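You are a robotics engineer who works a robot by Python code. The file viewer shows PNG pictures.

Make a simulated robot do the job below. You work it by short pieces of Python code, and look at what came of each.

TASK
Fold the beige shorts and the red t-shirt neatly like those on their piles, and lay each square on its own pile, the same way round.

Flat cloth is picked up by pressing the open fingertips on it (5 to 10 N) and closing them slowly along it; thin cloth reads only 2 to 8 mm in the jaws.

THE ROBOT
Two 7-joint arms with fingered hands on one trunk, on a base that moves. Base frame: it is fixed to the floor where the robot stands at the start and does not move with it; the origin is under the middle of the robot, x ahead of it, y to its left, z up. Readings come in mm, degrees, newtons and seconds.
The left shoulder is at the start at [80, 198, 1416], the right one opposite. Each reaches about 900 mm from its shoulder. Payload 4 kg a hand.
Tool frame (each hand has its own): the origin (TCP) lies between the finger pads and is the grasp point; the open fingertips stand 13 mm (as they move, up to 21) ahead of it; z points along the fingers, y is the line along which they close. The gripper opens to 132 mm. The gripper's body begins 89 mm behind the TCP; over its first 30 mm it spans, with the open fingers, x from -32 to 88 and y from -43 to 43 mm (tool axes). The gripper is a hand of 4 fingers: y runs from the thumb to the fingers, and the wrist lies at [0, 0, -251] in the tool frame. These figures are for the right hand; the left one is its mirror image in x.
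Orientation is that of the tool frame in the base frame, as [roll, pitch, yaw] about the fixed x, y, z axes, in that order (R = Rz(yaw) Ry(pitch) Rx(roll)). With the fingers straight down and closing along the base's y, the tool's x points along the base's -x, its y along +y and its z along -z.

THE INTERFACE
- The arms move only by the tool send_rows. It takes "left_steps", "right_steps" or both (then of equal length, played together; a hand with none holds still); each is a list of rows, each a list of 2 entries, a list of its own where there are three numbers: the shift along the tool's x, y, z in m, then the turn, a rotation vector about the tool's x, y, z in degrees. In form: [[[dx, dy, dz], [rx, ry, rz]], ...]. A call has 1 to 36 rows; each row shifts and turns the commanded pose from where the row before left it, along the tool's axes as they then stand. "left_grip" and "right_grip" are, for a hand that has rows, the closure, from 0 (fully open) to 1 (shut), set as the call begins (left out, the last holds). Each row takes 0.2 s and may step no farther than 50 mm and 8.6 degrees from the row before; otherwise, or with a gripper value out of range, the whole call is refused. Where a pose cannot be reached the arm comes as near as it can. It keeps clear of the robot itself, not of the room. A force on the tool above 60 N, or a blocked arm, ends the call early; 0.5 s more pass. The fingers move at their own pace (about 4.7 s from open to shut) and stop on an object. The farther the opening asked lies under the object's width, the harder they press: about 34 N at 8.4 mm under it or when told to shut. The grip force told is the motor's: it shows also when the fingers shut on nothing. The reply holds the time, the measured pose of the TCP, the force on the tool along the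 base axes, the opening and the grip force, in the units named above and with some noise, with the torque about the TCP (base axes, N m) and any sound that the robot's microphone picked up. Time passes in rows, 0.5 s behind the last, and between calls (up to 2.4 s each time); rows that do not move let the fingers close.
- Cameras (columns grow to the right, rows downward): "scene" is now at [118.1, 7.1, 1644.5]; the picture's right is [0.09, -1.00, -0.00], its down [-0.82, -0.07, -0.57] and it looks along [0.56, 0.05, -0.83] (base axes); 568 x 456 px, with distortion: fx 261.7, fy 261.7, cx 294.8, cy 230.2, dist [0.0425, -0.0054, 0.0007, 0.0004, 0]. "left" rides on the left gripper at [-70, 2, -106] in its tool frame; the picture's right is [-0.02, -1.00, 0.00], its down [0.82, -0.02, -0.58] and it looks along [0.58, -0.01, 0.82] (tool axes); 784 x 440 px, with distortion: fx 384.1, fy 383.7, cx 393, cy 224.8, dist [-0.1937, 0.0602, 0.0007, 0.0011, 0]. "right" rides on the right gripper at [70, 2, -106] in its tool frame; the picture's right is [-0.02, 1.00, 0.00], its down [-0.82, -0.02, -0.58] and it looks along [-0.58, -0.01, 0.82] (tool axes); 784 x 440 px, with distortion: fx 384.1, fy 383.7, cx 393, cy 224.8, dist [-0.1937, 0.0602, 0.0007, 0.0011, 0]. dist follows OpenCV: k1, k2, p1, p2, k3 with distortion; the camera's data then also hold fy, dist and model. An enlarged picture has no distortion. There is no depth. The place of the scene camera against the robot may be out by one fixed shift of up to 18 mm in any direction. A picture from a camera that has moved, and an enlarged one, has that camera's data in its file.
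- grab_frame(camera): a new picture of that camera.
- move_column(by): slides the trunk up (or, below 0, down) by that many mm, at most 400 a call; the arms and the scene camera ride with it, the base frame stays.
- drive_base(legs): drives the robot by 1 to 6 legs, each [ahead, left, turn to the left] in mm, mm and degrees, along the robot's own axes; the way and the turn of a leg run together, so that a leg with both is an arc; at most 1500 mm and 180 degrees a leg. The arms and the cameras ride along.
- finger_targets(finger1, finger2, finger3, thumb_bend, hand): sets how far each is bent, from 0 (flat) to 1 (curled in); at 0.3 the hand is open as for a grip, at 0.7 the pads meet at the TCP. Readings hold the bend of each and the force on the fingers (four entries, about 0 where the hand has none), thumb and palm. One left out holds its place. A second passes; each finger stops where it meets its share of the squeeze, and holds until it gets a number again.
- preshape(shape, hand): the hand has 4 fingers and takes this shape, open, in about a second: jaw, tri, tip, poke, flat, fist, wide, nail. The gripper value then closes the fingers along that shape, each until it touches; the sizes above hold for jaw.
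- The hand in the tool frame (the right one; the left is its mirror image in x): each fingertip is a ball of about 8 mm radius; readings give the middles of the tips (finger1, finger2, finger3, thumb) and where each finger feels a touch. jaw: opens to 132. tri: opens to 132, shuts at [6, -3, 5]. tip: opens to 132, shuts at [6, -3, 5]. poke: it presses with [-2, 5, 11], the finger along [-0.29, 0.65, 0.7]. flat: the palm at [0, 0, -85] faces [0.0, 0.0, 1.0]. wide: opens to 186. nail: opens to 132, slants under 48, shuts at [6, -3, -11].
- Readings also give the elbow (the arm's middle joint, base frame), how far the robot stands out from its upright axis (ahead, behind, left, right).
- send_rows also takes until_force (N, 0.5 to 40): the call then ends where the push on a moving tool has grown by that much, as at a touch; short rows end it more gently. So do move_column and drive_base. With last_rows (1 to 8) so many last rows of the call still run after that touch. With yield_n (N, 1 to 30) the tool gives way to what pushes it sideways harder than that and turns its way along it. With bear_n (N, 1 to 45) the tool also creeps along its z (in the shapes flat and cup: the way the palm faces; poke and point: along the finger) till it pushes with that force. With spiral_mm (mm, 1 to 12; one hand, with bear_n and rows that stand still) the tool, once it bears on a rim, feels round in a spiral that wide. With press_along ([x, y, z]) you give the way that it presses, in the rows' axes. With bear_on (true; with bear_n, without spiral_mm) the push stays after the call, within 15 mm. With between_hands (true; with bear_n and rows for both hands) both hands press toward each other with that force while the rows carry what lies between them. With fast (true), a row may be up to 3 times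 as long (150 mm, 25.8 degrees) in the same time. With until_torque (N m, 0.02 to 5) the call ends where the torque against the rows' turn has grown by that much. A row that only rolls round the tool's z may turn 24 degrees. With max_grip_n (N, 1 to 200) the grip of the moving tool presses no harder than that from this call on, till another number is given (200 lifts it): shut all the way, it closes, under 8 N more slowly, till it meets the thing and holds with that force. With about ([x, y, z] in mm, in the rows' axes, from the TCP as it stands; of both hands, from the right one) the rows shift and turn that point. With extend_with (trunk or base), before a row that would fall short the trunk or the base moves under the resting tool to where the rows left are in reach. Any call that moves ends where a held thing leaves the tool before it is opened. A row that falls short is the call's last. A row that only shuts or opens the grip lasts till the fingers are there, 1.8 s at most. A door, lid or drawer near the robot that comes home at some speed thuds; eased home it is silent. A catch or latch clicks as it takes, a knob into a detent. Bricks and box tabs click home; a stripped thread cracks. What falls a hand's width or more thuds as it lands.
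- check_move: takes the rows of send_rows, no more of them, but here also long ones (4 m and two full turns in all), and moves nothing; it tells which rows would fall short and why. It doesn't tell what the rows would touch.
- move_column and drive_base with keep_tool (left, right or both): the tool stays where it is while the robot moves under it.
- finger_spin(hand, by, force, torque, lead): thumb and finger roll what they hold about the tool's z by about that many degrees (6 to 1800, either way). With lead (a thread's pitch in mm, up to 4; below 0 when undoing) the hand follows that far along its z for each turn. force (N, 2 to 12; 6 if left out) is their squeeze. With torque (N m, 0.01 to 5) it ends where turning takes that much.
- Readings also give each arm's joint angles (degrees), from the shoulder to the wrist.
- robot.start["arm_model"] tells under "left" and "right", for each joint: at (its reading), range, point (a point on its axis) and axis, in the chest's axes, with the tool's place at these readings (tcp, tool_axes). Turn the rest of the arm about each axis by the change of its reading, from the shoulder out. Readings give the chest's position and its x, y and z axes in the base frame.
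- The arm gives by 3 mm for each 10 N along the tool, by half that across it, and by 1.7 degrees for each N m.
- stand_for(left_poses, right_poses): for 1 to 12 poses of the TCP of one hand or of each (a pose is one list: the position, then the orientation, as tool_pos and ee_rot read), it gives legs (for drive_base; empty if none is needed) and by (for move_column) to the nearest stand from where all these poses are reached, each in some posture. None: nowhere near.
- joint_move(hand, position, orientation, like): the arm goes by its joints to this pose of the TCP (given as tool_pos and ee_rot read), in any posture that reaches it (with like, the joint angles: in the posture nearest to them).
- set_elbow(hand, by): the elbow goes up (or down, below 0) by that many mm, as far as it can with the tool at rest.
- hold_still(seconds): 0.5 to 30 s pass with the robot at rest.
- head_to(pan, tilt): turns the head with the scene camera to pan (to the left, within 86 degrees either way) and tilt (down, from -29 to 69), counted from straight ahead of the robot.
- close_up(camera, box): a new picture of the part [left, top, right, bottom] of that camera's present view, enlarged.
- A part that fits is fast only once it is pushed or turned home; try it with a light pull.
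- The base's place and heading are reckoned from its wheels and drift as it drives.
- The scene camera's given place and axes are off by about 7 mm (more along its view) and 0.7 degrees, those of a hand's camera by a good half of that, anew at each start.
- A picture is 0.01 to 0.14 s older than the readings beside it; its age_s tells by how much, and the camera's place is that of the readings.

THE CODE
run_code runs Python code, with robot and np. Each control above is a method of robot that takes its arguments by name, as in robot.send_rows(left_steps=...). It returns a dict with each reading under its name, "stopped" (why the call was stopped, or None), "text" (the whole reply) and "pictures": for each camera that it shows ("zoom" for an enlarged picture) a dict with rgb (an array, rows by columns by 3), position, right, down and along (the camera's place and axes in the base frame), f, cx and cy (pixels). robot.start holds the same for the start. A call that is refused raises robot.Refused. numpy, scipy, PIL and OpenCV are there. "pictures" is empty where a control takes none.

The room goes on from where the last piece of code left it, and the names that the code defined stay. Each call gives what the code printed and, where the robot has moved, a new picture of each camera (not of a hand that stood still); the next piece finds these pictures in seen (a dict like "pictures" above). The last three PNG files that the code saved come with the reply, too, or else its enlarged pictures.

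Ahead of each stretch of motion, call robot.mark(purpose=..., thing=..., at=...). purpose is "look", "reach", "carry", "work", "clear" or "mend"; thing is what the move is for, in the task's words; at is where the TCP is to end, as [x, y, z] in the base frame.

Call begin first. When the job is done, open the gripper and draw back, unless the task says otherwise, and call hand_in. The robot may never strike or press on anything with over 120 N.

Request:
begin()

```text
The code runs in /workdir/runs/start0.
time_s: 0.0
left_tool_pos: [431.7, 155.8, 999.3]
left_ee_rot: [180.0, -0.1, -180.0]
left_contact_force: [0.0, 0.0, 0.0]
left_ft_torque: [0.0, 0.0, 0.0]
left_grip_width: 131.8
left_gripper_force: 0.0
left_shape: jaw
left_bend: [0.3, 0.3, 0.3, 0.3]
left_finger forces: [0.0, 0.1, 0.1, 0.0, 0.0, 0.1]
left_fingertips: [[-18.4, 73.5, 5.2], [18.1, 73.7, 4.9], [18.0, -74.4, 5.4], [-18.1, -73.5, 5.8]]
left_joint angles: [-6.7, -34.1, 80.6, 62.2, 126.4, 139.5, -136.9]
left_elbow: [132.0, 191.0, 1188.0]
right_tool_pos: [379.0, -259.4, 999.4]
right_ee_rot: [-180.0, 0.0, -180.0]
right_contact_force: [0.0, 0.0, 0.0]
right_ft_torque: [0.0, 0.0, 0.0]
right_grip_width: 131.8
right_gripper_force: 0.0
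right_shape: jaw
right_bend: [0.3, 0.3, 0.3, 0.3]
right_finger forces: [0.1, 0.0, 0.0, 0.0, 0.0, 0.0]
right_fingertips: [[18.2, 73.8, 5.7], [-18.1, 74.2, 5.3], [-18.1, -73.7, 4.6], [17.5, -74.1, 4.4]]
right_joint angles: [11.7, -39.9, 70.9, 82.6, 61.9, -150.1, -39.9]
right_elbow: [90.0, -200.0, 1162.0]
trunk travel left (down, up): [-826.0, 14.0]
robot x, y, heading: [-1.7, 4.3, 0.0]
stands out: [530.0, 280.0, 280.0, 340.0]
chest position: [1.8, -0.3, 1416.2]
chest axes: [[1.0, 0.0, -0.0012], [0.0, 1.0, 0.0002], [0.0012, -0.0002, 1.0]]
head pan, tilt: [4.9, 55.5]
at 0 s; pictures: scene, right, left
```

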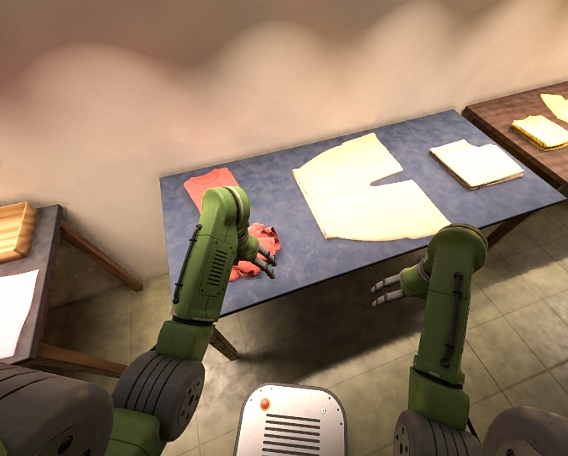

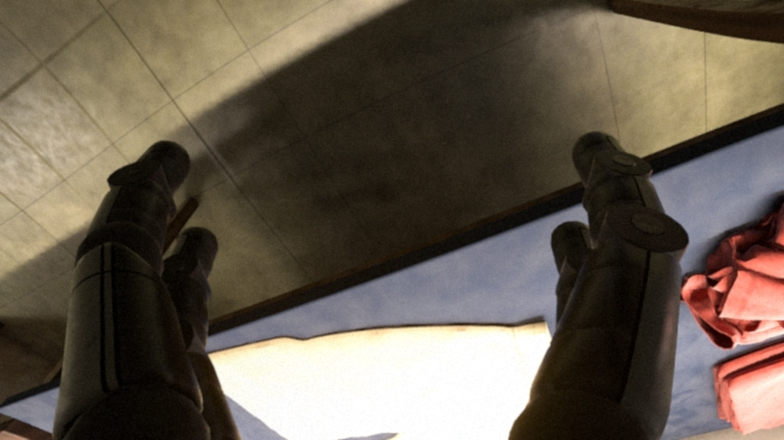

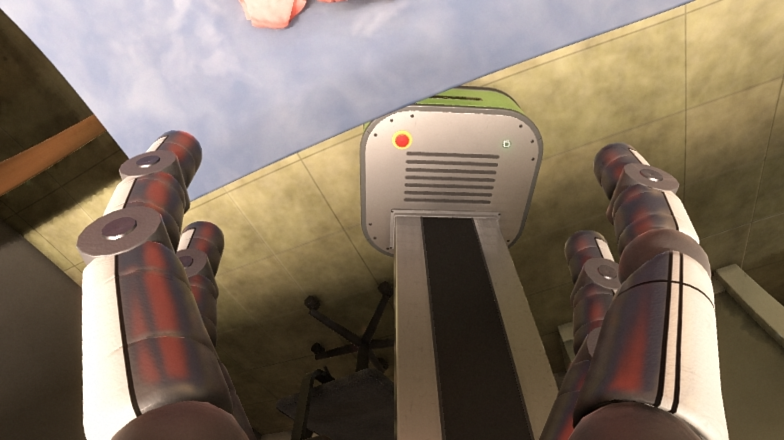

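```python
import numpy as np, cv2, json
from PIL import Image
print(robot.start.keys())
print({k:v for k,v in robot.start['pictures']['scene'].items() if k!='rgb'})
print(robot.start['arm_model'])
r=robot.close_up(camera='scene',box=[150,150,320,290]); Z1=r['pictures']['zoom']; Image.fromarray(Z1['rgb']).save('z1.png')
print({k:v for k,v in Z1.items() if k!='rgb'}, Z1['rgb'].shape)
r=robot.close_up(camera='scene',box=[280,115,460,255]); Z2=r['pictures']['zoom']; Image.fromarray(Z2['rgb']).save('z2.png')
r=robot.close_up(camera='scene',box=[420,120,535,205]); Z3=r['pictures']['zoom']; Image.fromarray(Z3['rgb']).save('z3.png')
```

```text
dict_keys(['stopped', 'text', 'time_s', 'left_tool_pos', 'left_ee_rot', 'left_contact_force', 'left_ft_torque', 'left_grip_width', 'left_gripper_force', 'left_shape', 'left_bend', 'left_finger forces', 'left_fingertips', 'left_joint angles', 'left_elbow', 'right_tool_pos', 'right_ee_rot', 'right_contact_force', 'right_ft_torque', 'right_grip_width', 'right_gripper_force', 'right_shape', 'right_bend', 'right_finger forces', 'right_fingertips', 'right_joint angles', 'right_elbow', 'trunk travel left (down, up)', 'robot x, y, heading', 'stands out', 'chest position', 'chest axes', 'head pan, tilt', 'pictures', 'arm_model'])
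{'position': array([ 118.1,    7.1, 1644.5]), 'right': array([ 8.530e-02, -9.964e-01, -3.000e-04]), 'down': array([-0.8221, -0.0702, -0.5651]), 'along': array([ 0.563 ,  0.0484, -0.8251]), 'f': 261.7, 'cx': 294.8, 'cy': 230.2, 'fy': 261.7, 'dist': array([ 0.0425, -0.0054,  0.0007,  0.0004,  0.    ]), 'model': 'radial', 'age_s': 0.032}
{'left': {'at': [-6.75, -34.13, 80.57, 62.22, 126.42, 139.51, -136.87], 'range': [[-107.0, 107.0], [-66.0, 124.0], [-26.0, 95.0], [2.0, 147.0], [-164.0, 164.0], [-164.0, 164.0], [-172.0, 172.0]], 'point': [[78.1, 197.8, 100.2], [78.2, 197.8, 0.2], [-15.2, 208.8, -138.9], [130.5, 191.6, -228.4], [233.8, 179.4, -231.1], [428.9, 156.3, -164.5], [429.0, 156.3, -234.5]], 'axis': [[-0.0012, 0.0002, 1.0], [-0.1175, -0.9931, 0.0], [-0.1175, -0.9931, 0.0], [-0.1175, -0.9931, 0.0], [-0.9405, 0.1113, -0.3212], [-0.6322, 0.5925, 0.4993], [-0.0011, 0.0004, 1.0]], 'slides': [False, False, False, False, False, False, False], 'tcp': [429.2, 156.2, -415.8], 'tool_axes': [[-1.0, 0.0005, -0.0011], [0.0005, 1.0, -0.0004], [0.0011, -0.0004, -1.0]]}, 'right': {'at': [11.7, -39.88, 70.92, 82.57, 61.87, -150.07, -39.87], 'range': [[-107.0, 107.0], [-66.0, 124.0], [-26.0, 95.0], [2.0, 147.0], [-164.0, 164.0], [-164.0, 164.0], [-172.0, 172.0]], 'point': [[78.1, -197.3, 100.3], [78.2, -197.3, 0.3], [-27.0, -175.5, -128.7], [88.2, -199.3, -253.9], [189.9, -220.4, -247.7], [375.9, -258.9, -164.3], [376.1, -259.0, -234.3]], 'axis': [[0.0012, -0.0002, -1.0], [-0.2028, -0.9792, -0.0001], [-0.2028, -0.9792, -0.0001], [-0.2028, -0.9792, -0.0001], [0.8967, -0.1858, 0.4017], [0.6661, -0.5549, -0.4984], [0.0021, -0.0006, -1.0]], 'slides': [False, False, False, False, False, False, False], 'tcp': [376.5, -259.1, -415.7], 'tool_axes': [[-1.0, -0.0008, -0.0021], [-0.0008, 1.0, -0.0006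], [0.0021, -0.0006, -1.0]]}}
{'position': array([ 118.1,    7.1, 1644.5]), 'right': array([ 8.530e-02, -9.964e-01, -3.000e-04]), 'down': array([-0.8221, -0.0702, -0.5651]), 'along': array([ 0.563 ,  0.0484, -0.8251]), 'f': 849.8, 'cx': 475.4, 'cy': 259.4, 'age_s': 0.032} (453, 568, 3)
at 0 s; pictures: z1.png, z2.png, z3.png
```

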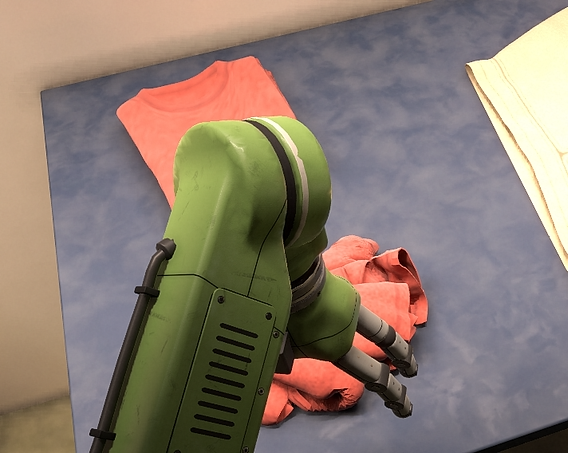

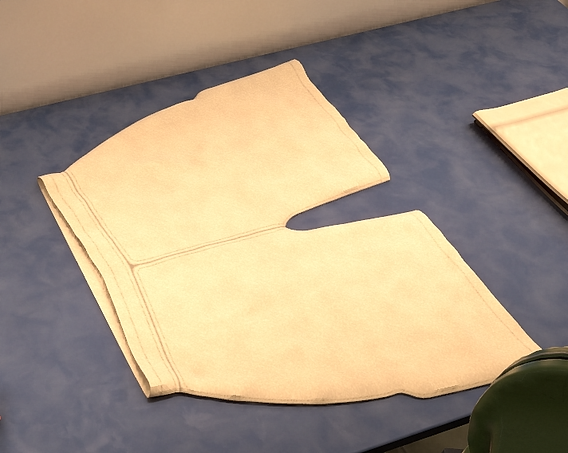

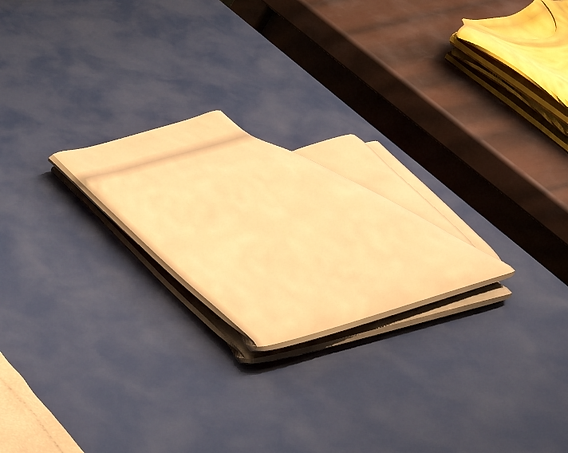

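```python
from scipy.spatial.transform import Rotation as Rot
def ray(p,u,v):
    fy=p.get('fy',p['f'])
    if 'dist' in p and p['dist'] is not None:
        K=np.array([[p['f'],0,p['cx']],[0,fy,p['cy']],[0,0,1.]])
        x,y=cv2.undistortPointsIter(np.array([[[u,v]]],float),K,np.array(p['dist'],float),None,None,(3,100,1e-9))[0,0]
    else:
        x,y=(u-p['cx'])/p['f'],(v-p['cy'])/fy
    d=x*np.array(p['right'])+y*np.array(p['down'])+np.array(p['along'])
    return np.array(p['position'],float),d/np.linalg.norm(d)
def onz(p,u,v,z):
    o,d=ray(p,u,v); return o+d*(z-o[2])/d[2]
def tri(*obs):
    A=np.zeros((3,3));b=np.zeros(3);R=[]
    for p,u,v in obs:
        o,d=ray(p,u,v);M=np.eye(3)-np.outer(d,d);A+=M;b+=M@o;R.append((o,M))
    X=np.linalg.solve(A,b)
    return X.round(1),[round(float(np.linalg.norm(M@(X-o))),1) for o,M in R]
def proj(p,X):
    X=np.atleast_2d(np.array(X,float))-np.array(p['position'])
    x=X@np.array(p['right']);y=X@np.array(p['down']);z=X@np.array(p['along'])
    x=x/z;y=y/z
    if 'dist' in p and p['dist'] is not None:
        k1,k2,p1,p2,k3=p['dist'];r2=x*x+y*y
        s=1+k1*r2+k2*r2*r2+k3*r2**3
        x,y=x*s+2*p1*x*y+p2*(r2+2*x*x),y*s+p1*(r2+2*y*y)+2*p2*x*y
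    return np.stack([x*p['f']+p['cx'],y*p.get('fy',p['f'])+p['cy']],-1)
S0=robot.start['pictures']
def zoom(cam,box,name=None):
    z=robot.close_up(camera=cam,box=box)['pictures']['zoom']
    if name: Image.fromarray(z['rgb']).save(name)
    return z
Z4=zoom('right',[440,260,640,440],'z4.png')
Z5=zoom('right',[640,180,784,440],'z5.png')
Z6=zoom('left',[200,0,400,100],'z6.png')
print(tri((Z2,148,397),(S0['right'],548,321)))
print(tri((Z2,415,398),(S0['right'],285,337)))
```

```text
(array([674.9, -70.3, 794.7]), [5.7, 5.7])
(array([ 696. , -396.7,  797.1]), [10.4, 10.4])
at 0 s; pictures: z4.png, z5.png, z6.png
```

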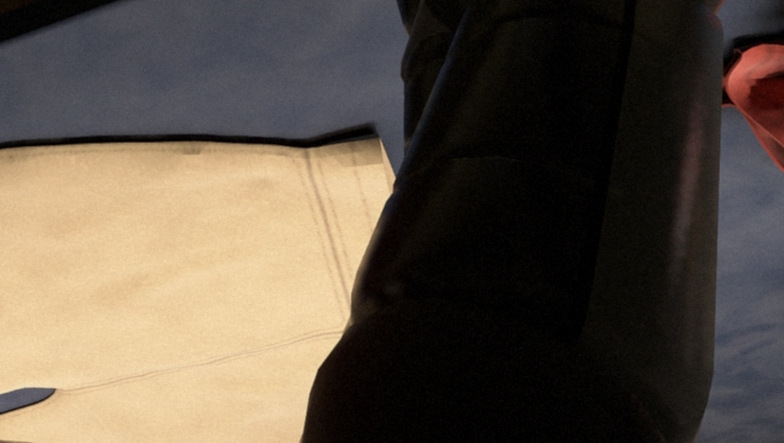

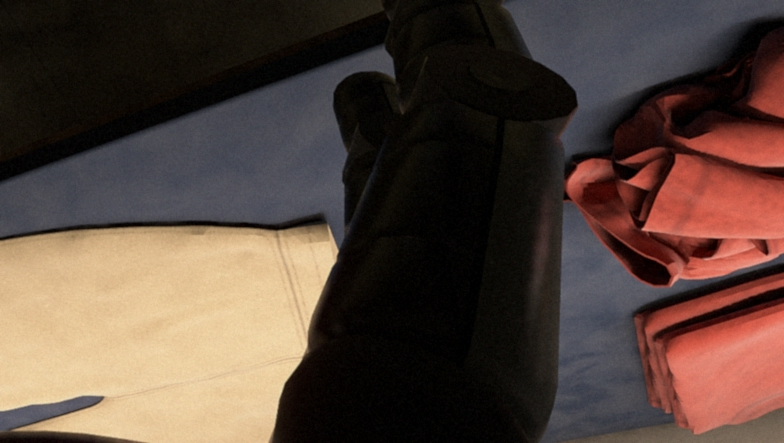

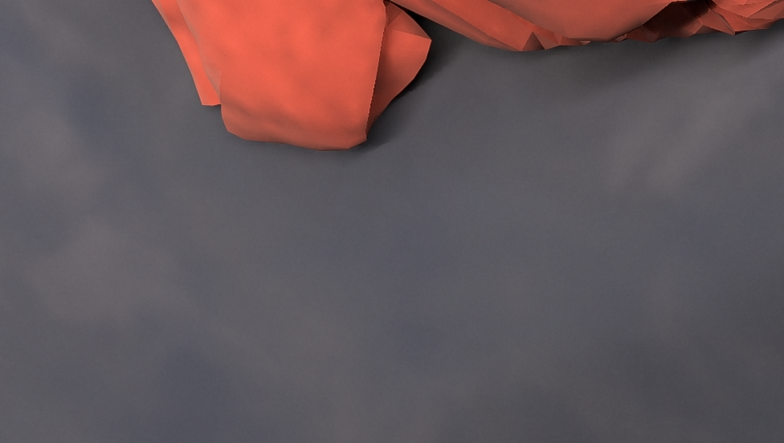

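```python
ZT=790
s=S0['scene']
for n,(u,v) in dict(backleft=(160,178),backright=(455,110),frontright=(566,200),front_a=(228,314),front_b=(400,255),left_a=(170,280)).items():
    print(n,onz(s,u,v,ZT).round())
def ortho(p,x0,x1,y0,y1,z,res=2.0,grid=100,T=None,name=None):
    # top view: up = +x, left = +y (of frame T if given: (origin xy, angle deg))
    H=int((x1-x0)/res);W=int((y1-y0)/res)
    xs=x1-(np.arange(H)+.5)*res; ys=y1-(np.arange(W)+.5)*res
    X,Y=np.meshgrid(xs,ys,indexing='ij')
    P=np.stack([X.ravel(),Y.ravel(),np.full(X.size,z)],-1).astype(float)
    if T is not None:
        a=np.radians(T[1]);R=np.array([[np.cos(a),-np.sin(a)],[np.sin(a),np.cos(a)]])
        P[:,:2]=P[:,:2]@R.T+T[0]
    ps=p if isinstance(p,list) else [p]
    out=np.zeros((H,W,3),np.uint8)
    for q in ps:
        uv=proj(q,P).reshape(H,W,2).astype(np.float32)
        D=P-np.array(q['position']);dep=(D@np.array(q['along']))
        rr=(np.hypot(D@np.array(q['right']),D@np.array(q['down']))/np.maximum(dep,1e-6)).reshape(H,W)
        im=cv2.remap(np.ascontiguousarray(q['rgb']),uv[...,0],uv[...,1],cv2.INTER_CUBIC)
        h,w=q['rgb'].shape[:2]
        m=(uv[...,0]>=0)&(uv[...,0]<w-1)&(uv[...,1]>=0)&(uv[...,1]<h-1)&(dep.reshape(H,W)>0)&(rr<1.9)
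        out[m]=im[m]
    if grid:
        ov=out.copy()
        for x in range(int(np.ceil(x0/grid))*grid,int(x1),grid):
            r=int((x1-x)/res);cv2.line(ov,(0,r),(W,r),(0,255,255),1)
        for y in range(int(np.ceil(y0/grid))*grid,int(y1),grid):
            c=int((y1-y)/res);cv2.line(ov,(c,0),(c,H),(0,255,255),1)
        out=cv2.addWeighted(out,0.72,ov,0.28,0)
        for x in range(int(np.ceil(x0/grid))*grid,int(x1),grid):
            cv2.putText(out,str(x),(2,int((x1-x)/res)-2),0,0.4,(0,255,0),1)
        for y in range(int(np.ceil(y0/grid))*grid,int(y1),grid):
            cv2.putText(out,str(y),(int((y1-y)/res)+2,12),0,0.4,(0,255,0),1)
    if name: Image.fromarray(out).save(name)
    return out
_=ortho([s,Z1,Z2,Z3],200,1600,-1300,800,ZT,res=1.8,name='o1.png')
```

```text
backleft [935. 690. 790.]
backright [1590. -766.  790.]
frontright [  948. -1045.   790.]
front_a [356. 244. 790.]
front_b [ 624. -339.  790.]
left_a [456. 471. 790.]
at 0 s; pictures: o1.png
```

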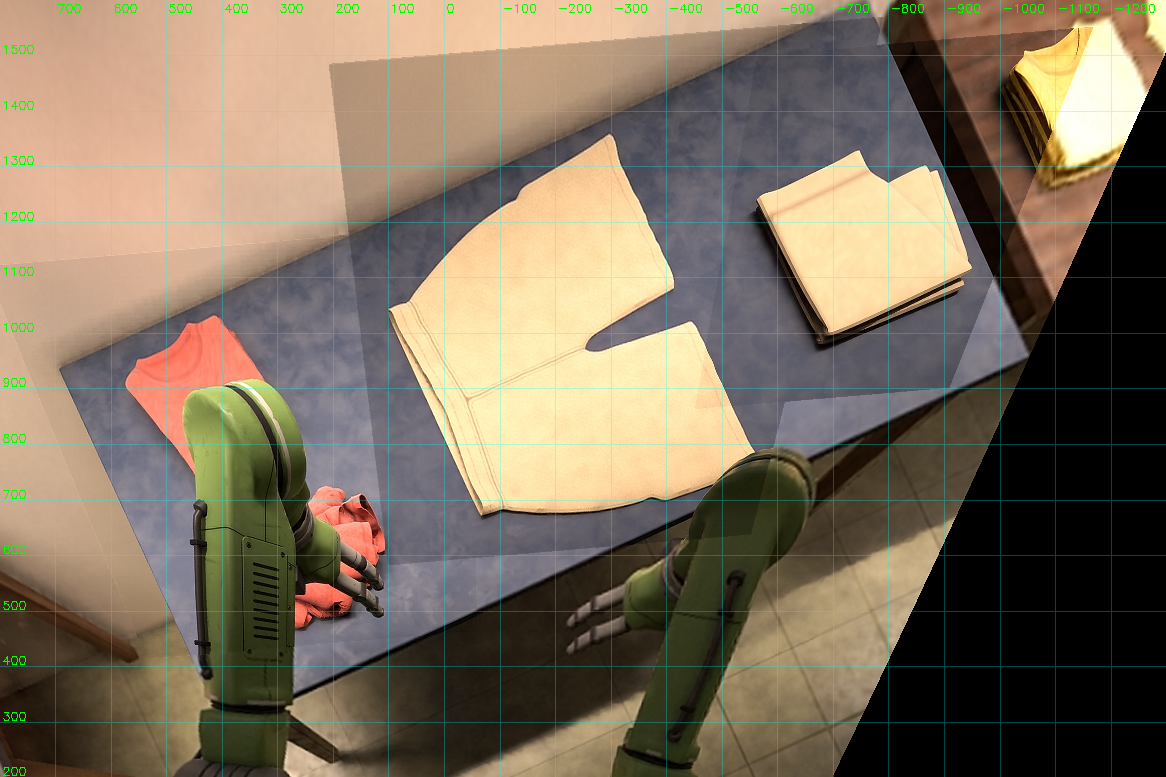

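```python
from scipy.optimize import least_squares
AM=robot.start['arm_model']
def fk(h,q,links=False):
    m=AM[h];R=np.eye(3);t=np.zeros(3);pts=[]
    for i in range(7):
        p=np.array(m['point'][i]);a=np.array(m['axis'][i]);a=a/np.linalg.norm(a)
        pts.append(R@p+t)
        Ri=Rot.from_rotvec(a*np.radians(q[i]-m['at'][i])).as_matrix()
        t=R@(p-Ri@p)+t;R=R@Ri
    P=R@np.array(m['tcp'])+t;Rt=R@np.array(m['tool_axes']).T
    return (P,Rt,pts) if links else (P,Rt)
def ik(h,P,R,q0=None,marg=2):
    m=AM[h];rg=np.array(m['range']);q0=np.array(m['at'] if q0 is None else q0,float)
    q0=np.clip(q0,rg[:,0]+marg+.1,rg[:,1]-marg-.1)
    def f(q):
        p,r=fk(h,q);return np.r_[p-P,200*Rot.from_matrix(R.T@r).as_rotvec(),0.003*(q-q0)]
    s=least_squares(f,q0,bounds=(rg[:,0]+marg,rg[:,1]-marg),max_nfev=60)
    return s.x,float(np.linalg.norm(s.fun[:6]))
print('estop',tri((s,265,404),(S0['left'],401,140)))
print('green',tri((s,324,410),(S0['left'],506,144)))
zb=tri((s,265,404),(S0['left'],401,140))[0][2]
print('base front',onz(s,292,386,zb).round(),onz(s,238,440,zb).round(),onz(s,346,440,zb).round())
print('column foot',onz(S0['left'],395,215,zb).round(),onz(S0['left'],500,215,zb).round())
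TH=24.4
def toT(P):
    P=np.array(P,float);a=np.radians(TH);Q=P.copy()
    Q[...,0]=P[...,0]*np.cos(a)+P[...,1]*np.sin(a);Q[...,1]=-P[...,0]*np.sin(a)+P[...,1]*np.cos(a);return Q
def toB(P):
    P=np.array(P,float);a=np.radians(-TH);Q=P.copy()
    Q[...,0]=P[...,0]*np.cos(a)+P[...,1]*np.sin(a);Q[...,1]=-P[...,0]*np.sin(a)+P[...,1]*np.cos(a);return Q
_=ortho([s,Z1,Z2,Z3],300,1250,-1500,350,ZT,res=1.5,name='o1.png',T=((0,0),TH))
RD=np.diag([-1.,1,-1])
for dz in (-375,-450,-550,-620):
  for tilt in (0,15,30,45):
    R=Rot.from_euler('y',-tilt,degrees=True).as_matrix()@RD
    best=0;q=None
    for x in range(500,1000,20):
        q,e=ik('right',np.array([x,-198,dz]),R,q)
        if e<2: best=x
    print(dz,tilt,best,end=' | ')
  print()
Z7=zoom('scene',[425,130,480,175],'z7.png')
Z8=zoom('scene',[470,135,530,190],'z8.png')
```

```text
estop (array([140.3, 134.9, 249.2]), [6.0, 6.0])
green (array([ 141.8, -121.2,  253.4]), [4.5, 4.5])
base front [215.  29. 249.] [ 11. 233. 249.] [  49. -209.  249.]
column foot [-74. 137. 249.] [ -66. -149.  249.]
-375 0 700 | -375 15 760 | -375 30 820 | -375 45 860 | 
-450 0 680 | -450 15 740 | -450 30 800 | -450 45 840 | 
-550 0 640 | -550 15 700 | -550 30 760 | -550 45 780 | 
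-620 0 600 | -620 15 660 | -620 30 700 | -620 45 720 |
at 0 s; pictures: o1.png, z7.png, z8.png
```

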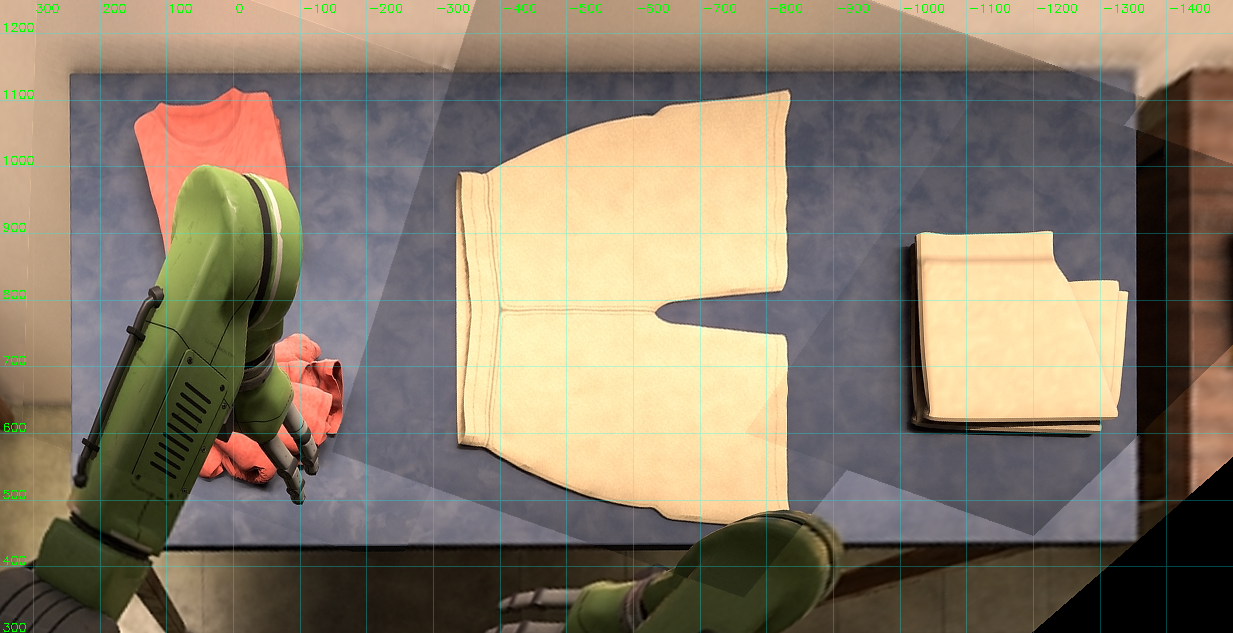

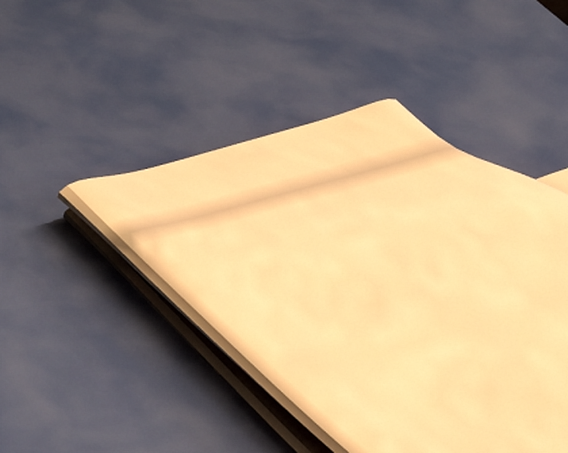

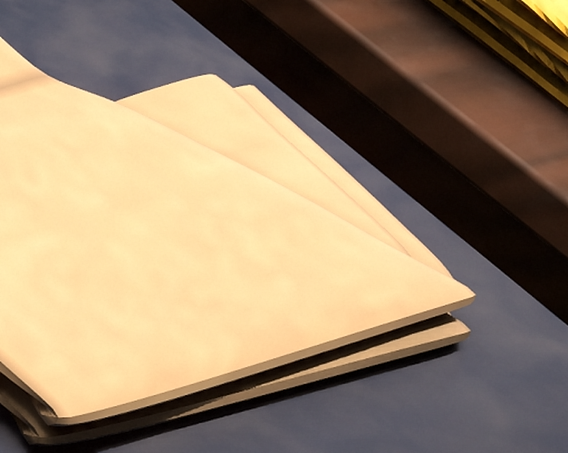

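```python
import time
t0=time.time()
for dz in (-400,-450,-500,-550,-620):
  for tilt in (-30,-15,0,15,30):
    R=Rot.from_euler('y',-tilt,degrees=True).as_matrix()@RD
    ok=[];q=None
    for x in range(400,60,-20):
        q,e=ik('right',np.array([x,-220,dz]),R,q)
        if e<2: ok.append(x)
    print(dz,tilt,min(ok) if ok else None,end=' | ')
  print()
print(time.time()-t0)
print(robot.stand_for(left_poses=[list(toB([975,-365,795]))+[180,0,180+TH], list(toB([600,-365,795]))+[180,0,180+TH]],right_poses=[list(toB([1085,-805,795]))+[180,0,180+TH],list(toB([490,-805,795]))+[180,0,180+TH]])['text'])
```

```text
-400 -30 None | -400 -15 400 | -400 0 160 | -400 15 220 | -400 30 280 | 
-450 -30 360 | -450 -15 80 | -450 0 140 | -450 15 200 | -450 30 240 | 
-500 -30 160 | -500 -15 80 | -500 0 80 | -500 15 140 | -500 30 200 | 
-550 -30 80 | -550 -15 80 | -550 0 80 | -550 15 140 | -550 30 200 | 
-620 -30 80 | -620 -15 80 | -620 0 80 | -620 15 140 | -620 30 220 | 
10.836520195007324
legs: None
by: None
at 0 s; pictures: scene
```

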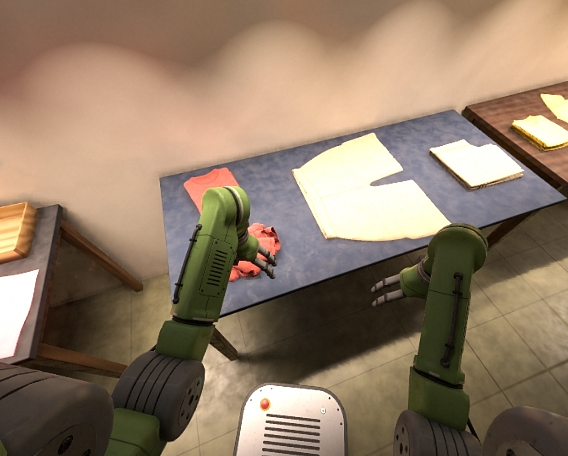

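```python
from scipy.spatial.transform import Slerp
ST=dict(robot.start)
def upd(r):
    for k,v in r.items():
        if k not in('pictures',): ST[k]=v
    return r
def pose(h):
    return np.array(ST[h+'_tool_pos'],float),Rot.from_euler('xyz',ST[h+'_ee_rot'],degrees=True).as_matrix()
def rows_from(P0,R0,poses):
    rows=[]
    for P,R in poses:
        rows.append([[float(v) for v in R0.T@(np.array(P)-P0)/1000],[float(v) for v in Rot.from_matrix(R0.T@R).as_rotvec(degrees=True)]])
        P0,R0=np.array(P,float),R
    return rows
for h,y in (('right',-220),('left',220)):
  for x in (260,220,180,140,100):
    P0,R0=pose(h)
    r=robot.check_move(**{h+'_steps':rows_from(P0,R0,[(np.array([x,y,900.]),RD)])})
    print(h,x,r['text'][:300].replace('\n',' / '))
```

```text
right 260 every row is in reach / right fingertips at the last pose, as now bent (base frame): [[241.0, -146.0, 895.0], [277.0, -146.0, 895.0], [277.0, -294.0, 896.0], [241.0, -294.0, 895.0]]
right 220 right hand would fall short: row 1 (row 1: the arm would meet the robot's body; short by 60.0 mm and 0.0 degrees; no clear posture reaches the last pose from here; it does with the base -71.0 mm ahead and 71.0 to the left; it does with the tool turned by [-15.0, 0.0, 0.0] degrees about the base axes
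right 180 right hand would fall short: row 1 (row 1: the arm would meet the robot's body; short by 102.0 mm and 0.0 degrees; no clear posture reaches the last pose from here; it does with the base 100.0 mm ahead and 0.0 to the left; it does with the tool turned by [-15.0, 0.0, 0.0] degrees about the base axes
right 140 right hand would fall short: row 1 (row 1: the arm would meet the robot's body; short by 132.0 mm and 0.0 degrees; no clear posture reaches the last pose from here; it does with the base 71.0 mm ahead and 71.0 to the left; it does with the tool turned by [-15.0, 0.0, 0.0] degrees about the base axes
right 100 right hand would fall short: row 1 (row 1: the arm would meet the robot's body; short by 170.0 mm and 0.0 degrees; no clear posture reaches the last pose from here; it does with the base 0.0 mm ahead and 100.0 to the left; it does with the tool turned by [-15.0, 0.0, 0.0] degrees about the base axes
left 260 left hand would fall short: row 1 (row 1: the arm would meet the robot's body; short by 9.0 mm and 0.0 degrees; another posture of the arm reaches the last pose; with extend_with the robot looks for a place from which the rows are in reach) / left fingertips at the last pose, as now bent (base frame):
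left 220 left hand would fall short: row 1 (row 1: the arm would meet the robot's body; short by 24.0 mm and 0.0 degrees; no clear posture reaches the last pose from here; it does with the base 71.0 mm ahead and 71.0 to the left; it does with the tool turned by [0.0, 15.0, 0.0] degrees about the base axes; w
left 180 left hand would fall short: row 1 (row 1: the arm would meet the robot's body; short by 39.0 mm and 0.0 degrees; no clear posture reaches the last pose from here; it does with the base 100.0 mm ahead and 0.0 to the left; it does with the tool turned by [11.0, 11.0, 0.0] degrees about the base axes; 
left 140 left hand would fall short: row 1 (row 1: the arm would meet the robot's body; short by 56.0 mm and 0.0 degrees; no clear posture reaches the last pose from here; it does with the base 71.0 mm ahead and 71.0 to the left; it does with the tool turned by [11.0, 11.0, 0.0] degrees about the base axes; 
left 100 left hand would fall short: row 1 (row 1: the arm would meet the robot's body; short by 76.0 mm and 0.0 degrees; no clear posture reaches the last pose from here; it does with the base 0.0 mm ahead and 100.0 to the left; it does with the tool turned by [-15.0, 0.0, 0.0] degrees about the base axes;
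at 0 s; pictures: scene
```

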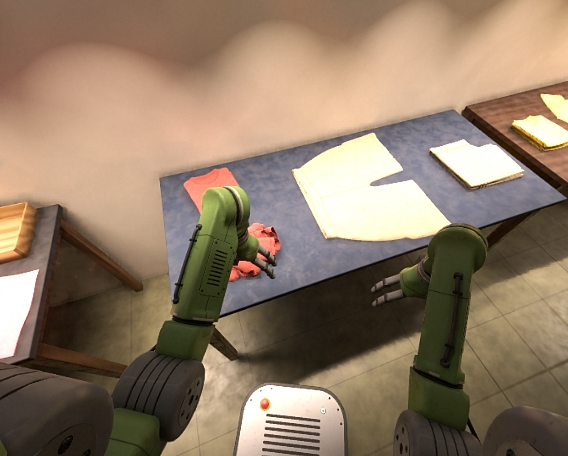

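```python
def base():
    return np.array(ST['robot x, y, heading'],float)
def leg_to(a,l,head=None):
    head=TH if head is None else head
    x,y,h=base();X=toB([a,l]);d=X-np.array([x,y]);c,s_=np.cos(np.radians(h)),np.sin(np.radians(h))
    d=np.array([c*d[0]+s_*d[1],-s_*d[0]+c*d[1]]);th=np.radians(head-h)
    if abs(th)>1e-4:
        V=np.array([[np.sin(th)/th,-(1-np.cos(th))/th],[(1-np.cos(th))/th,np.sin(th)/th]]);d=np.linalg.solve(V,d)
    return [float(d[0]),float(d[1]),float(head-h)]
def brief(r):
    upd(r);o=[f"t={r.get('time_s')} stopped={r.get('stopped')}"]
    for h in('left','right'):
        if h+'_tool_pos' in r:
            o.append(f"{h}: T={toT(r[h+'_tool_pos']).round(1)} rot={r[h+'_ee_rot']} F={r[h+'_contact_force']} w={r[h+'_grip_width']} gf={r[h+'_gripper_force']} q={r[h+'_joint angles']}")
    b=base();o.append(f"base T={toT(b[:2]).round(1)} hd={b[2]} chest z={ST['chest position'][2]}")
    extra=[l for l in r['text'].split('\n') if not l.startswith(('left_','right_','time_s','trunk travel','robot x','stands out','chest ','head pan','at '))]
    print('\n'.join(o+extra))
leg=leg_to(385,-585);print(leg)
robot.mark(purpose='reach',thing='beige shorts',at=[float(v) for v in toB([800,-585,999])])
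r=robot.drive_base(legs=[leg]);brief(r)
```

```text
[504.4865772977408, -498.7506883589626, 24.4]
t=5.2 stopped=None
left: T=[ 825.1 -441.6  999.2] rot=[-180.0, -0.2, -155.3] F=[-0.6, -1.6, -0.5] w=131.8 gf=0.0 q=[-6.7, -35.0, 82.9, 60.6, 126.6, 139.3, -136.7]
right: T=[ 774.9 -857.   999.1] rot=[-180.0, -0.1, -155.2] F=[0.3, -0.8, 0.7] w=131.8 gf=0.0 q=[11.7, -38.6, 69.4, 84.1, 65.0, -153.7, -36.8]
base T=[ 394.3 -601.4] hd=24.5 chest z=1412.2
at 5 s; pictures: scene, right, left
```

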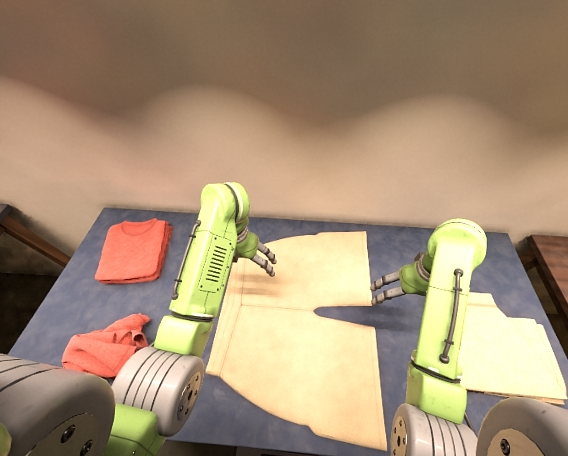

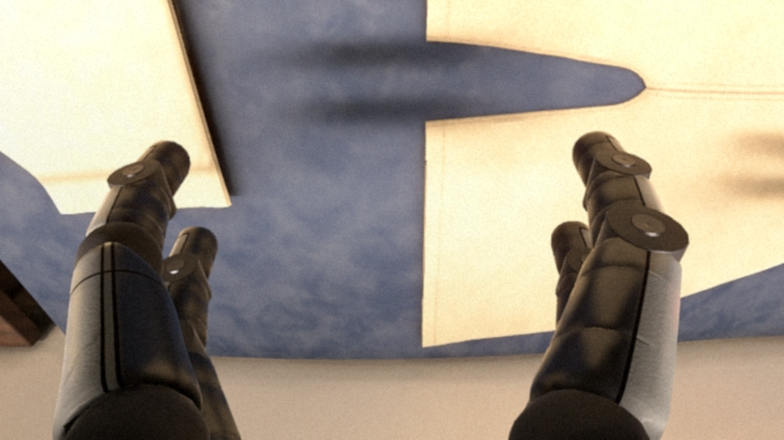

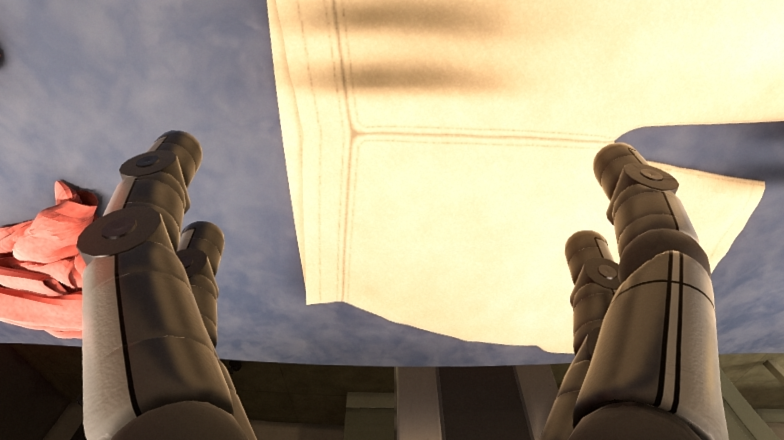

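```python
S1=dict(seen)
sc,L_,R_=S1['scene'],S1['left'],S1['right']
print('crotch',tri((L_,615,141),(R_,646,89)), 'near inner hem',tri((L_,765,182),(R_,426,41)))
Za=zoom('scene',[85,205,185,295],'za.png')
Zb=zoom('scene',[55,300,165,390],'zb.png')
Zc=zoom('scene',[200,215,420,456])
print('crotch sc',tri((sc,313,310),(R_,646,89)),'far hem',tri((sc,366,232),(R_,422,347)),'far inner hem',tri((sc,371,306),(R_,426,121)), 'near waist',tri((sc,206,373),(L_,306,304)))
T0=((0,0),TH)
a=ortho([sc,Zc],400,1200,-1400,300,ZT,res=1.6,T=T0)
b=ortho([L_],400,1200,-1400,300,ZT,res=1.6,T=T0)
c=ortho([R_],400,1200,-1400,300,ZT,res=1.6,T=T0)
Image.fromarray(np.vstack([a,b,c])).save('o1.png')
```

```text
crotch (array([ 975.4, -264. ,  800.6]), [2.0, 2.0]) near inner hem (array([1025.1, -449.2,  801.4]), [1.7, 1.7])
crotch sc (array([ 976.9, -245.1,  775.9]), [1.1, 1.1]) far hem (array([1351.1, -289.1,  794.6]), [7.1, 7.1]) far inner hem (array([1101.7, -408.1,  740.3]), [0.9, 0.9]) near waist (array([670.6, -77.1, 818.7]), [5.6, 5.6])
at 5 s; pictures: za.png, zb.png, o1.png
```

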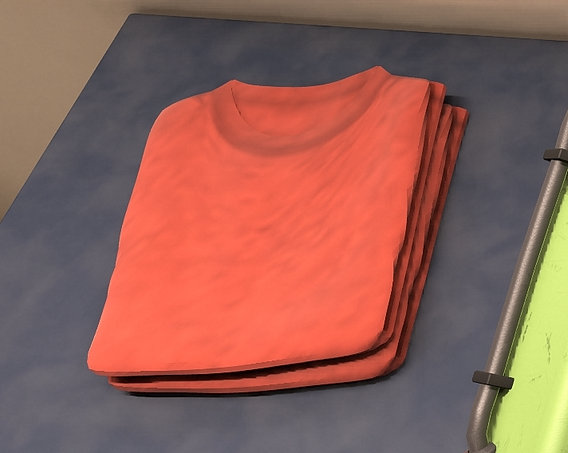

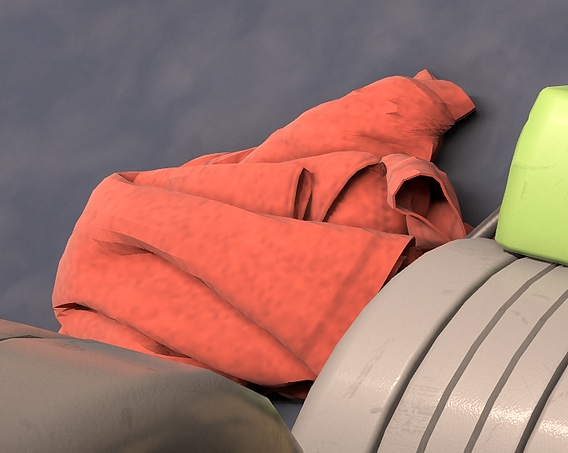

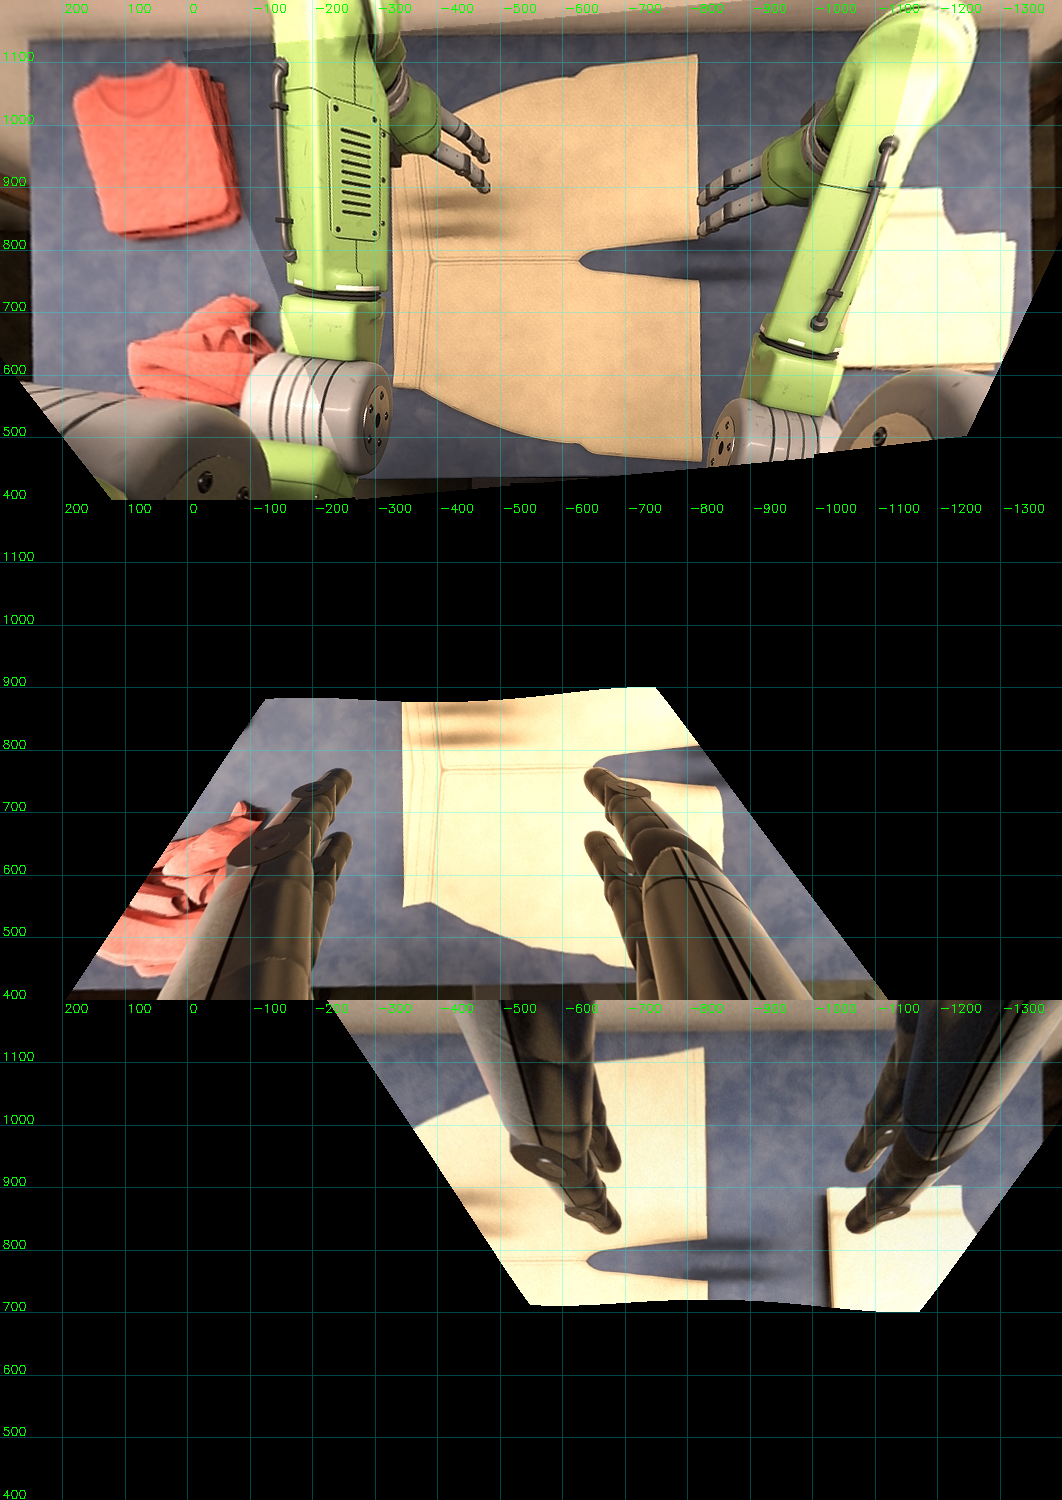

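```python
def patches(items,name,half=12,size=220,cols=5):
    # items: (cam, 3D base point); returns zoom pics; mosaic is centred on the predicted pixel
    tiles=[];zs=[]
    for cam,X,p in items:
        u,v=proj(p,X)[0];hf=half if cam=='scene' else half*2.2
        h,w=p['rgb'].shape[:2]
        bw=max(w/12,hf+2);bh=max(h/12,hf+2)
        uc=np.clip(u,bw,w-bw);vc=np.clip(v,bh,h-bh)
        z=zoom(cam,[float(uc-bw),float(vc-bh),float(uc+bw),float(vc+bh)])
        u2,v2=proj(z,X)[0];k=z['f']/p['f']*hf*2/size
        M=np.array([[k,0,u2-k*size/2],[0,k,v2-k*size/2]])
        t=cv2.warpAffine(np.ascontiguousarray(z['rgb']),M,(size,size),flags=cv2.WARP_INVERSE_MAP|cv2.INTER_CUBIC)
        for g in range(10,size,20):
            cv2.line(t,(g,0),(g,4),(0,255,0),1);cv2.line(t,(0,g),(4,g),(0,255,0),1)
        cv2.drawMarker(t,(size//2,size//2),(0,0,255),cv2.MARKER_CROSS,10,1)
        cv2.putText(t,f"{len(tiles)} {cam}",(8,size-6),0,0.45,(0,255,0),1)
        tiles.append(t);zs.append((z,M))
    while len(tiles)%cols: tiles.append(np.zeros((size,size,3),np.uint8))
    Image.fromarray(np.vstack([np.hstack(tiles[i:i+cols]) for i in range(0,len(tiles),cols)])).save(name)
    return zs
PT=dict(crotch=[779,-643,800],nin=[745,-832,800],fin=[815,-832,800],fout=[1108,-828,800],nw=[570,-345,800],tj=[775,-410,800])
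items=[];keys=[]
for k,cams in dict(crotch='slr',nin='slr',fin='sr',fout='sr',nw='sl',tj='sl').items():
    for c in cams:
        cam=dict(s='scene',l='left',r='right')[c];items.append((cam,toB(PT[k]),S1[cam]));keys.append((k,cam))
TIP={}
for h in('left','right'):
    P,R=pose(h)
    for i,t in enumerate(ST[h+'_fingertips']):
        t=np.array([np.sign(t[0])*18,np.sign(t[1])*74,5.2]);TIP[h,i]=P+R@t
for k in (('left',2),('left',3),('right',0),('right',1)):
    items.append(('scene',TIP[k],sc));keys.append((k,'scene'))
zs=patches(items,'p1.png');print(list(enumerate(keys)))
items2=[(h,TIP[h,i],S1[h]) for h in('left','right') for i in range(4)]
zs2=patches(items2,'p2.png',half=18,cols=4)
```

```text
[(0, ('crotch', 'scene')), (1, ('crotch', 'left')), (2, ('crotch', 'right')), (3, ('nin', 'scene')), (4, ('nin', 'left')), (5, ('nin', 'right')), (6, ('fin', 'scene')), (7, ('fin', 'right')), (8, ('fout', 'scene')), (9, ('fout', 'right')), (10, ('nw', 'scene')), (11, ('nw', 'left')), (12, ('tj', 'scene')), (13, ('tj', 'left')), (14, (('left', 2), 'scene')), (15, (('left', 3), 'scene')), (16, (('right', 0), 'scene')), (17, (('right', 1), 'scene'))]
at 5 s; pictures: p1.png, p2.png
```

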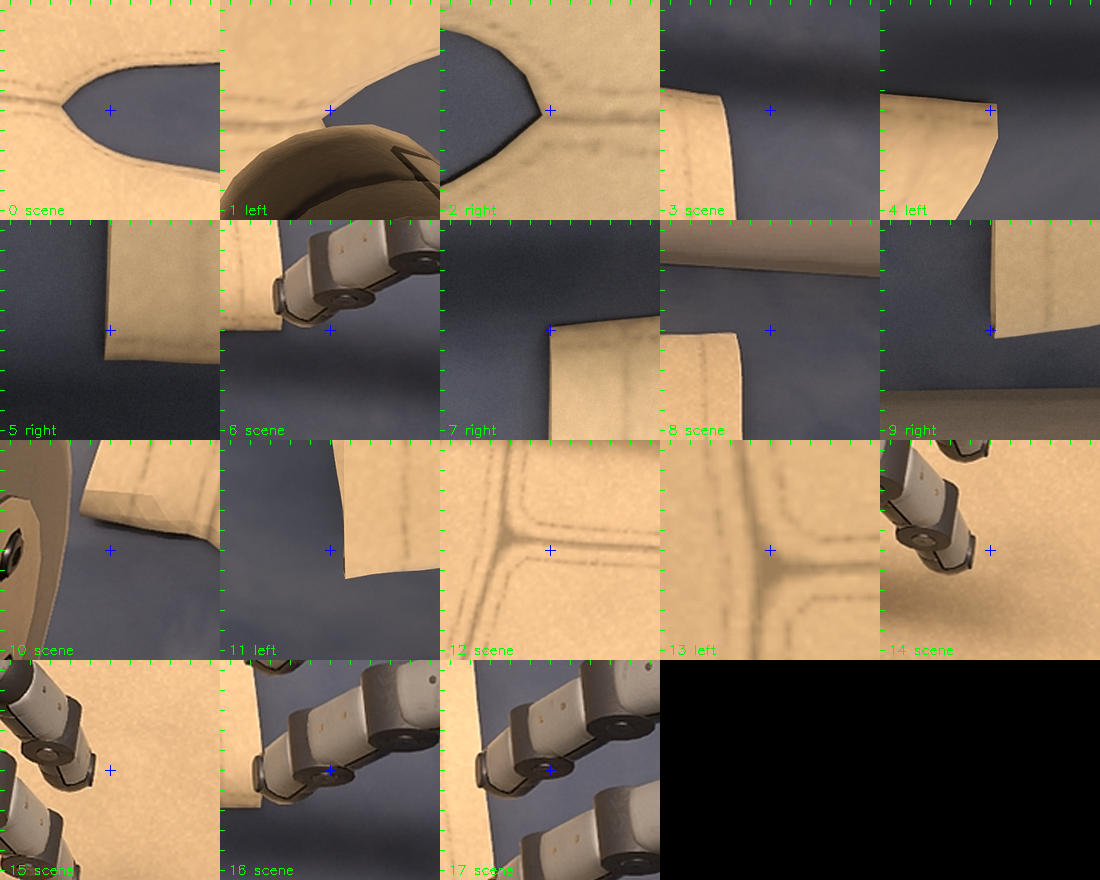

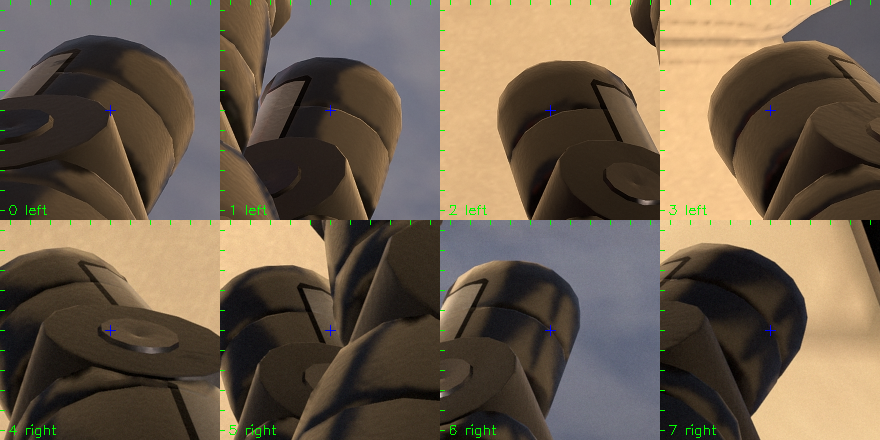

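```python
obs1=[(62,106),(102,120),(102,115),(62,97),(117,104),(106,139),(62,110),(111,107),(77,113),(115,118),(81,74),(125,138),(67,103),(107,133),(70,113),(72,110),(60,121),(63,116)]
obs2=[(115,112),(118,116),(125,122),(125,117),(62,105),(70,107),(75,102),(68,100)]
OBS=[]
for (k,cam),(z,M),o in zip(keys,zs,obs1): OBS.append((k,cam,z,M@np.r_[o,1]))
for (h,i),(z,M),o in zip([(h,i) for h in('left','right') for i in range(4)],zs2,obs2): OBS.append(((h,i),h,z,M@np.r_[o,1]))
CAL={c:np.zeros(6) for c in('scene','left','right')}
def cor(p,cam,c=None):
    c=CAL[cam] if c is None else c
    A=np.stack([p['right'],p['down'],p['along']],1).astype(float)
    B=A@Rot.from_rotvec(np.radians(c[3:])).as_matrix()
    q=dict(p);q['position']=np.array(p['position'])+A@c[:3];q['right'],q['down'],q['along']=B.T
    return q
names=list(PT)
def res(x):
    C=dict(scene=x[:6],left=x[6:12],right=x[12:18]);X={k:x[18+3*i:21+3*i] for i,k in enumerate(names)};X.update(TIP)
    r=[]
    for k,cam,z,uv in OBS:
        e=(proj(cor(z,cam,C[cam]),X[k])[0]-uv)/z['f']*np.linalg.norm(X[k]-z['position'])
        r+=list(e/(1.2 if isinstance(k,tuple) else 0.8))
    r+=list(C['scene'][:3]/11)+list(C['scene'][3:]/0.5)
    for h in('left','right'): r+=list(C[h][:3]/3)+list(C[h][3:]/0.3)
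    zz=np.array([X[k][2] for k in names]);r+=list((zz-zz.mean())/np.array([1.5,1.5,1.5,1.5,5,2]))
    return np.array(r)
x0=np.r_[np.zeros(18),np.concatenate([toB(PT[k]) for k in names])]
sol=least_squares(res,x0);x=sol.x
CAL=dict(scene=x[:6],left=x[6:12],right=x[12:18]);print({k:v.round(2) for k,v in CAL.items()})
for i,k in enumerate(names): print(k,toT(x[18+3*i:21+3*i]).round(1))
print(sol.fun[:52].round(1))
def C(pics): return {k:cor(v,k) for k,v in pics.items() if k in CAL}
def zc(cam,box,name=None): return cor(zoom(cam,box,name),cam)
S1c=C(S1)
zq=[zc('scene',b) for b in ([200,215,330,330],[300,215,430,330],[200,330,330,456],[300,330,430,456])]
_=ortho([S1c['scene']]+zq,400,1200,-1000,-200,800,res=0.8,grid=50,T=T0,name='o1.png')
```

```text
{'scene': array([14.37, -4.17,  0.13, -0.31, -0.24, -0.46]), 'left': array([-2.14, -0.39,  0.49,  0.22,  0.25,  0.16]), 'right': array([ 4.44,  1.31, -0.45,  0.16,  0.14,  0.04])}
crotch [ 779.3 -639.6  803. ]
nin [ 749.2 -828.   804.1]
fin [ 813.9 -826.8  804.6]
fout [1103.3 -822.   806. ]
nw [ 576.  -351.4  811.5]
tj [ 773.5 -408.7  804.4]
[ 0.8 -0.4  0.1 -0.   0.6 -0.1 -1.   0.3  0.3  0.2 -0.5  0.2  0.   0.9
  0.2  1.  -0.5 -0.4 -0.6 -0.6  0.2  0.3 -0.2 -0.5  0.6  0.1 -0.6  0.1
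 -0.5 -0.9 -0.5 -0.2  0.6 -0.7  0.5  0.4  0.6  0.7  0.1  0.4 -0.4 -0.8
 -0.1 -0.2  0.3 -0.3  0.2 -0.6  0.1  0.2  0.3  0.3]
at 5 s; pictures: o1.png
```

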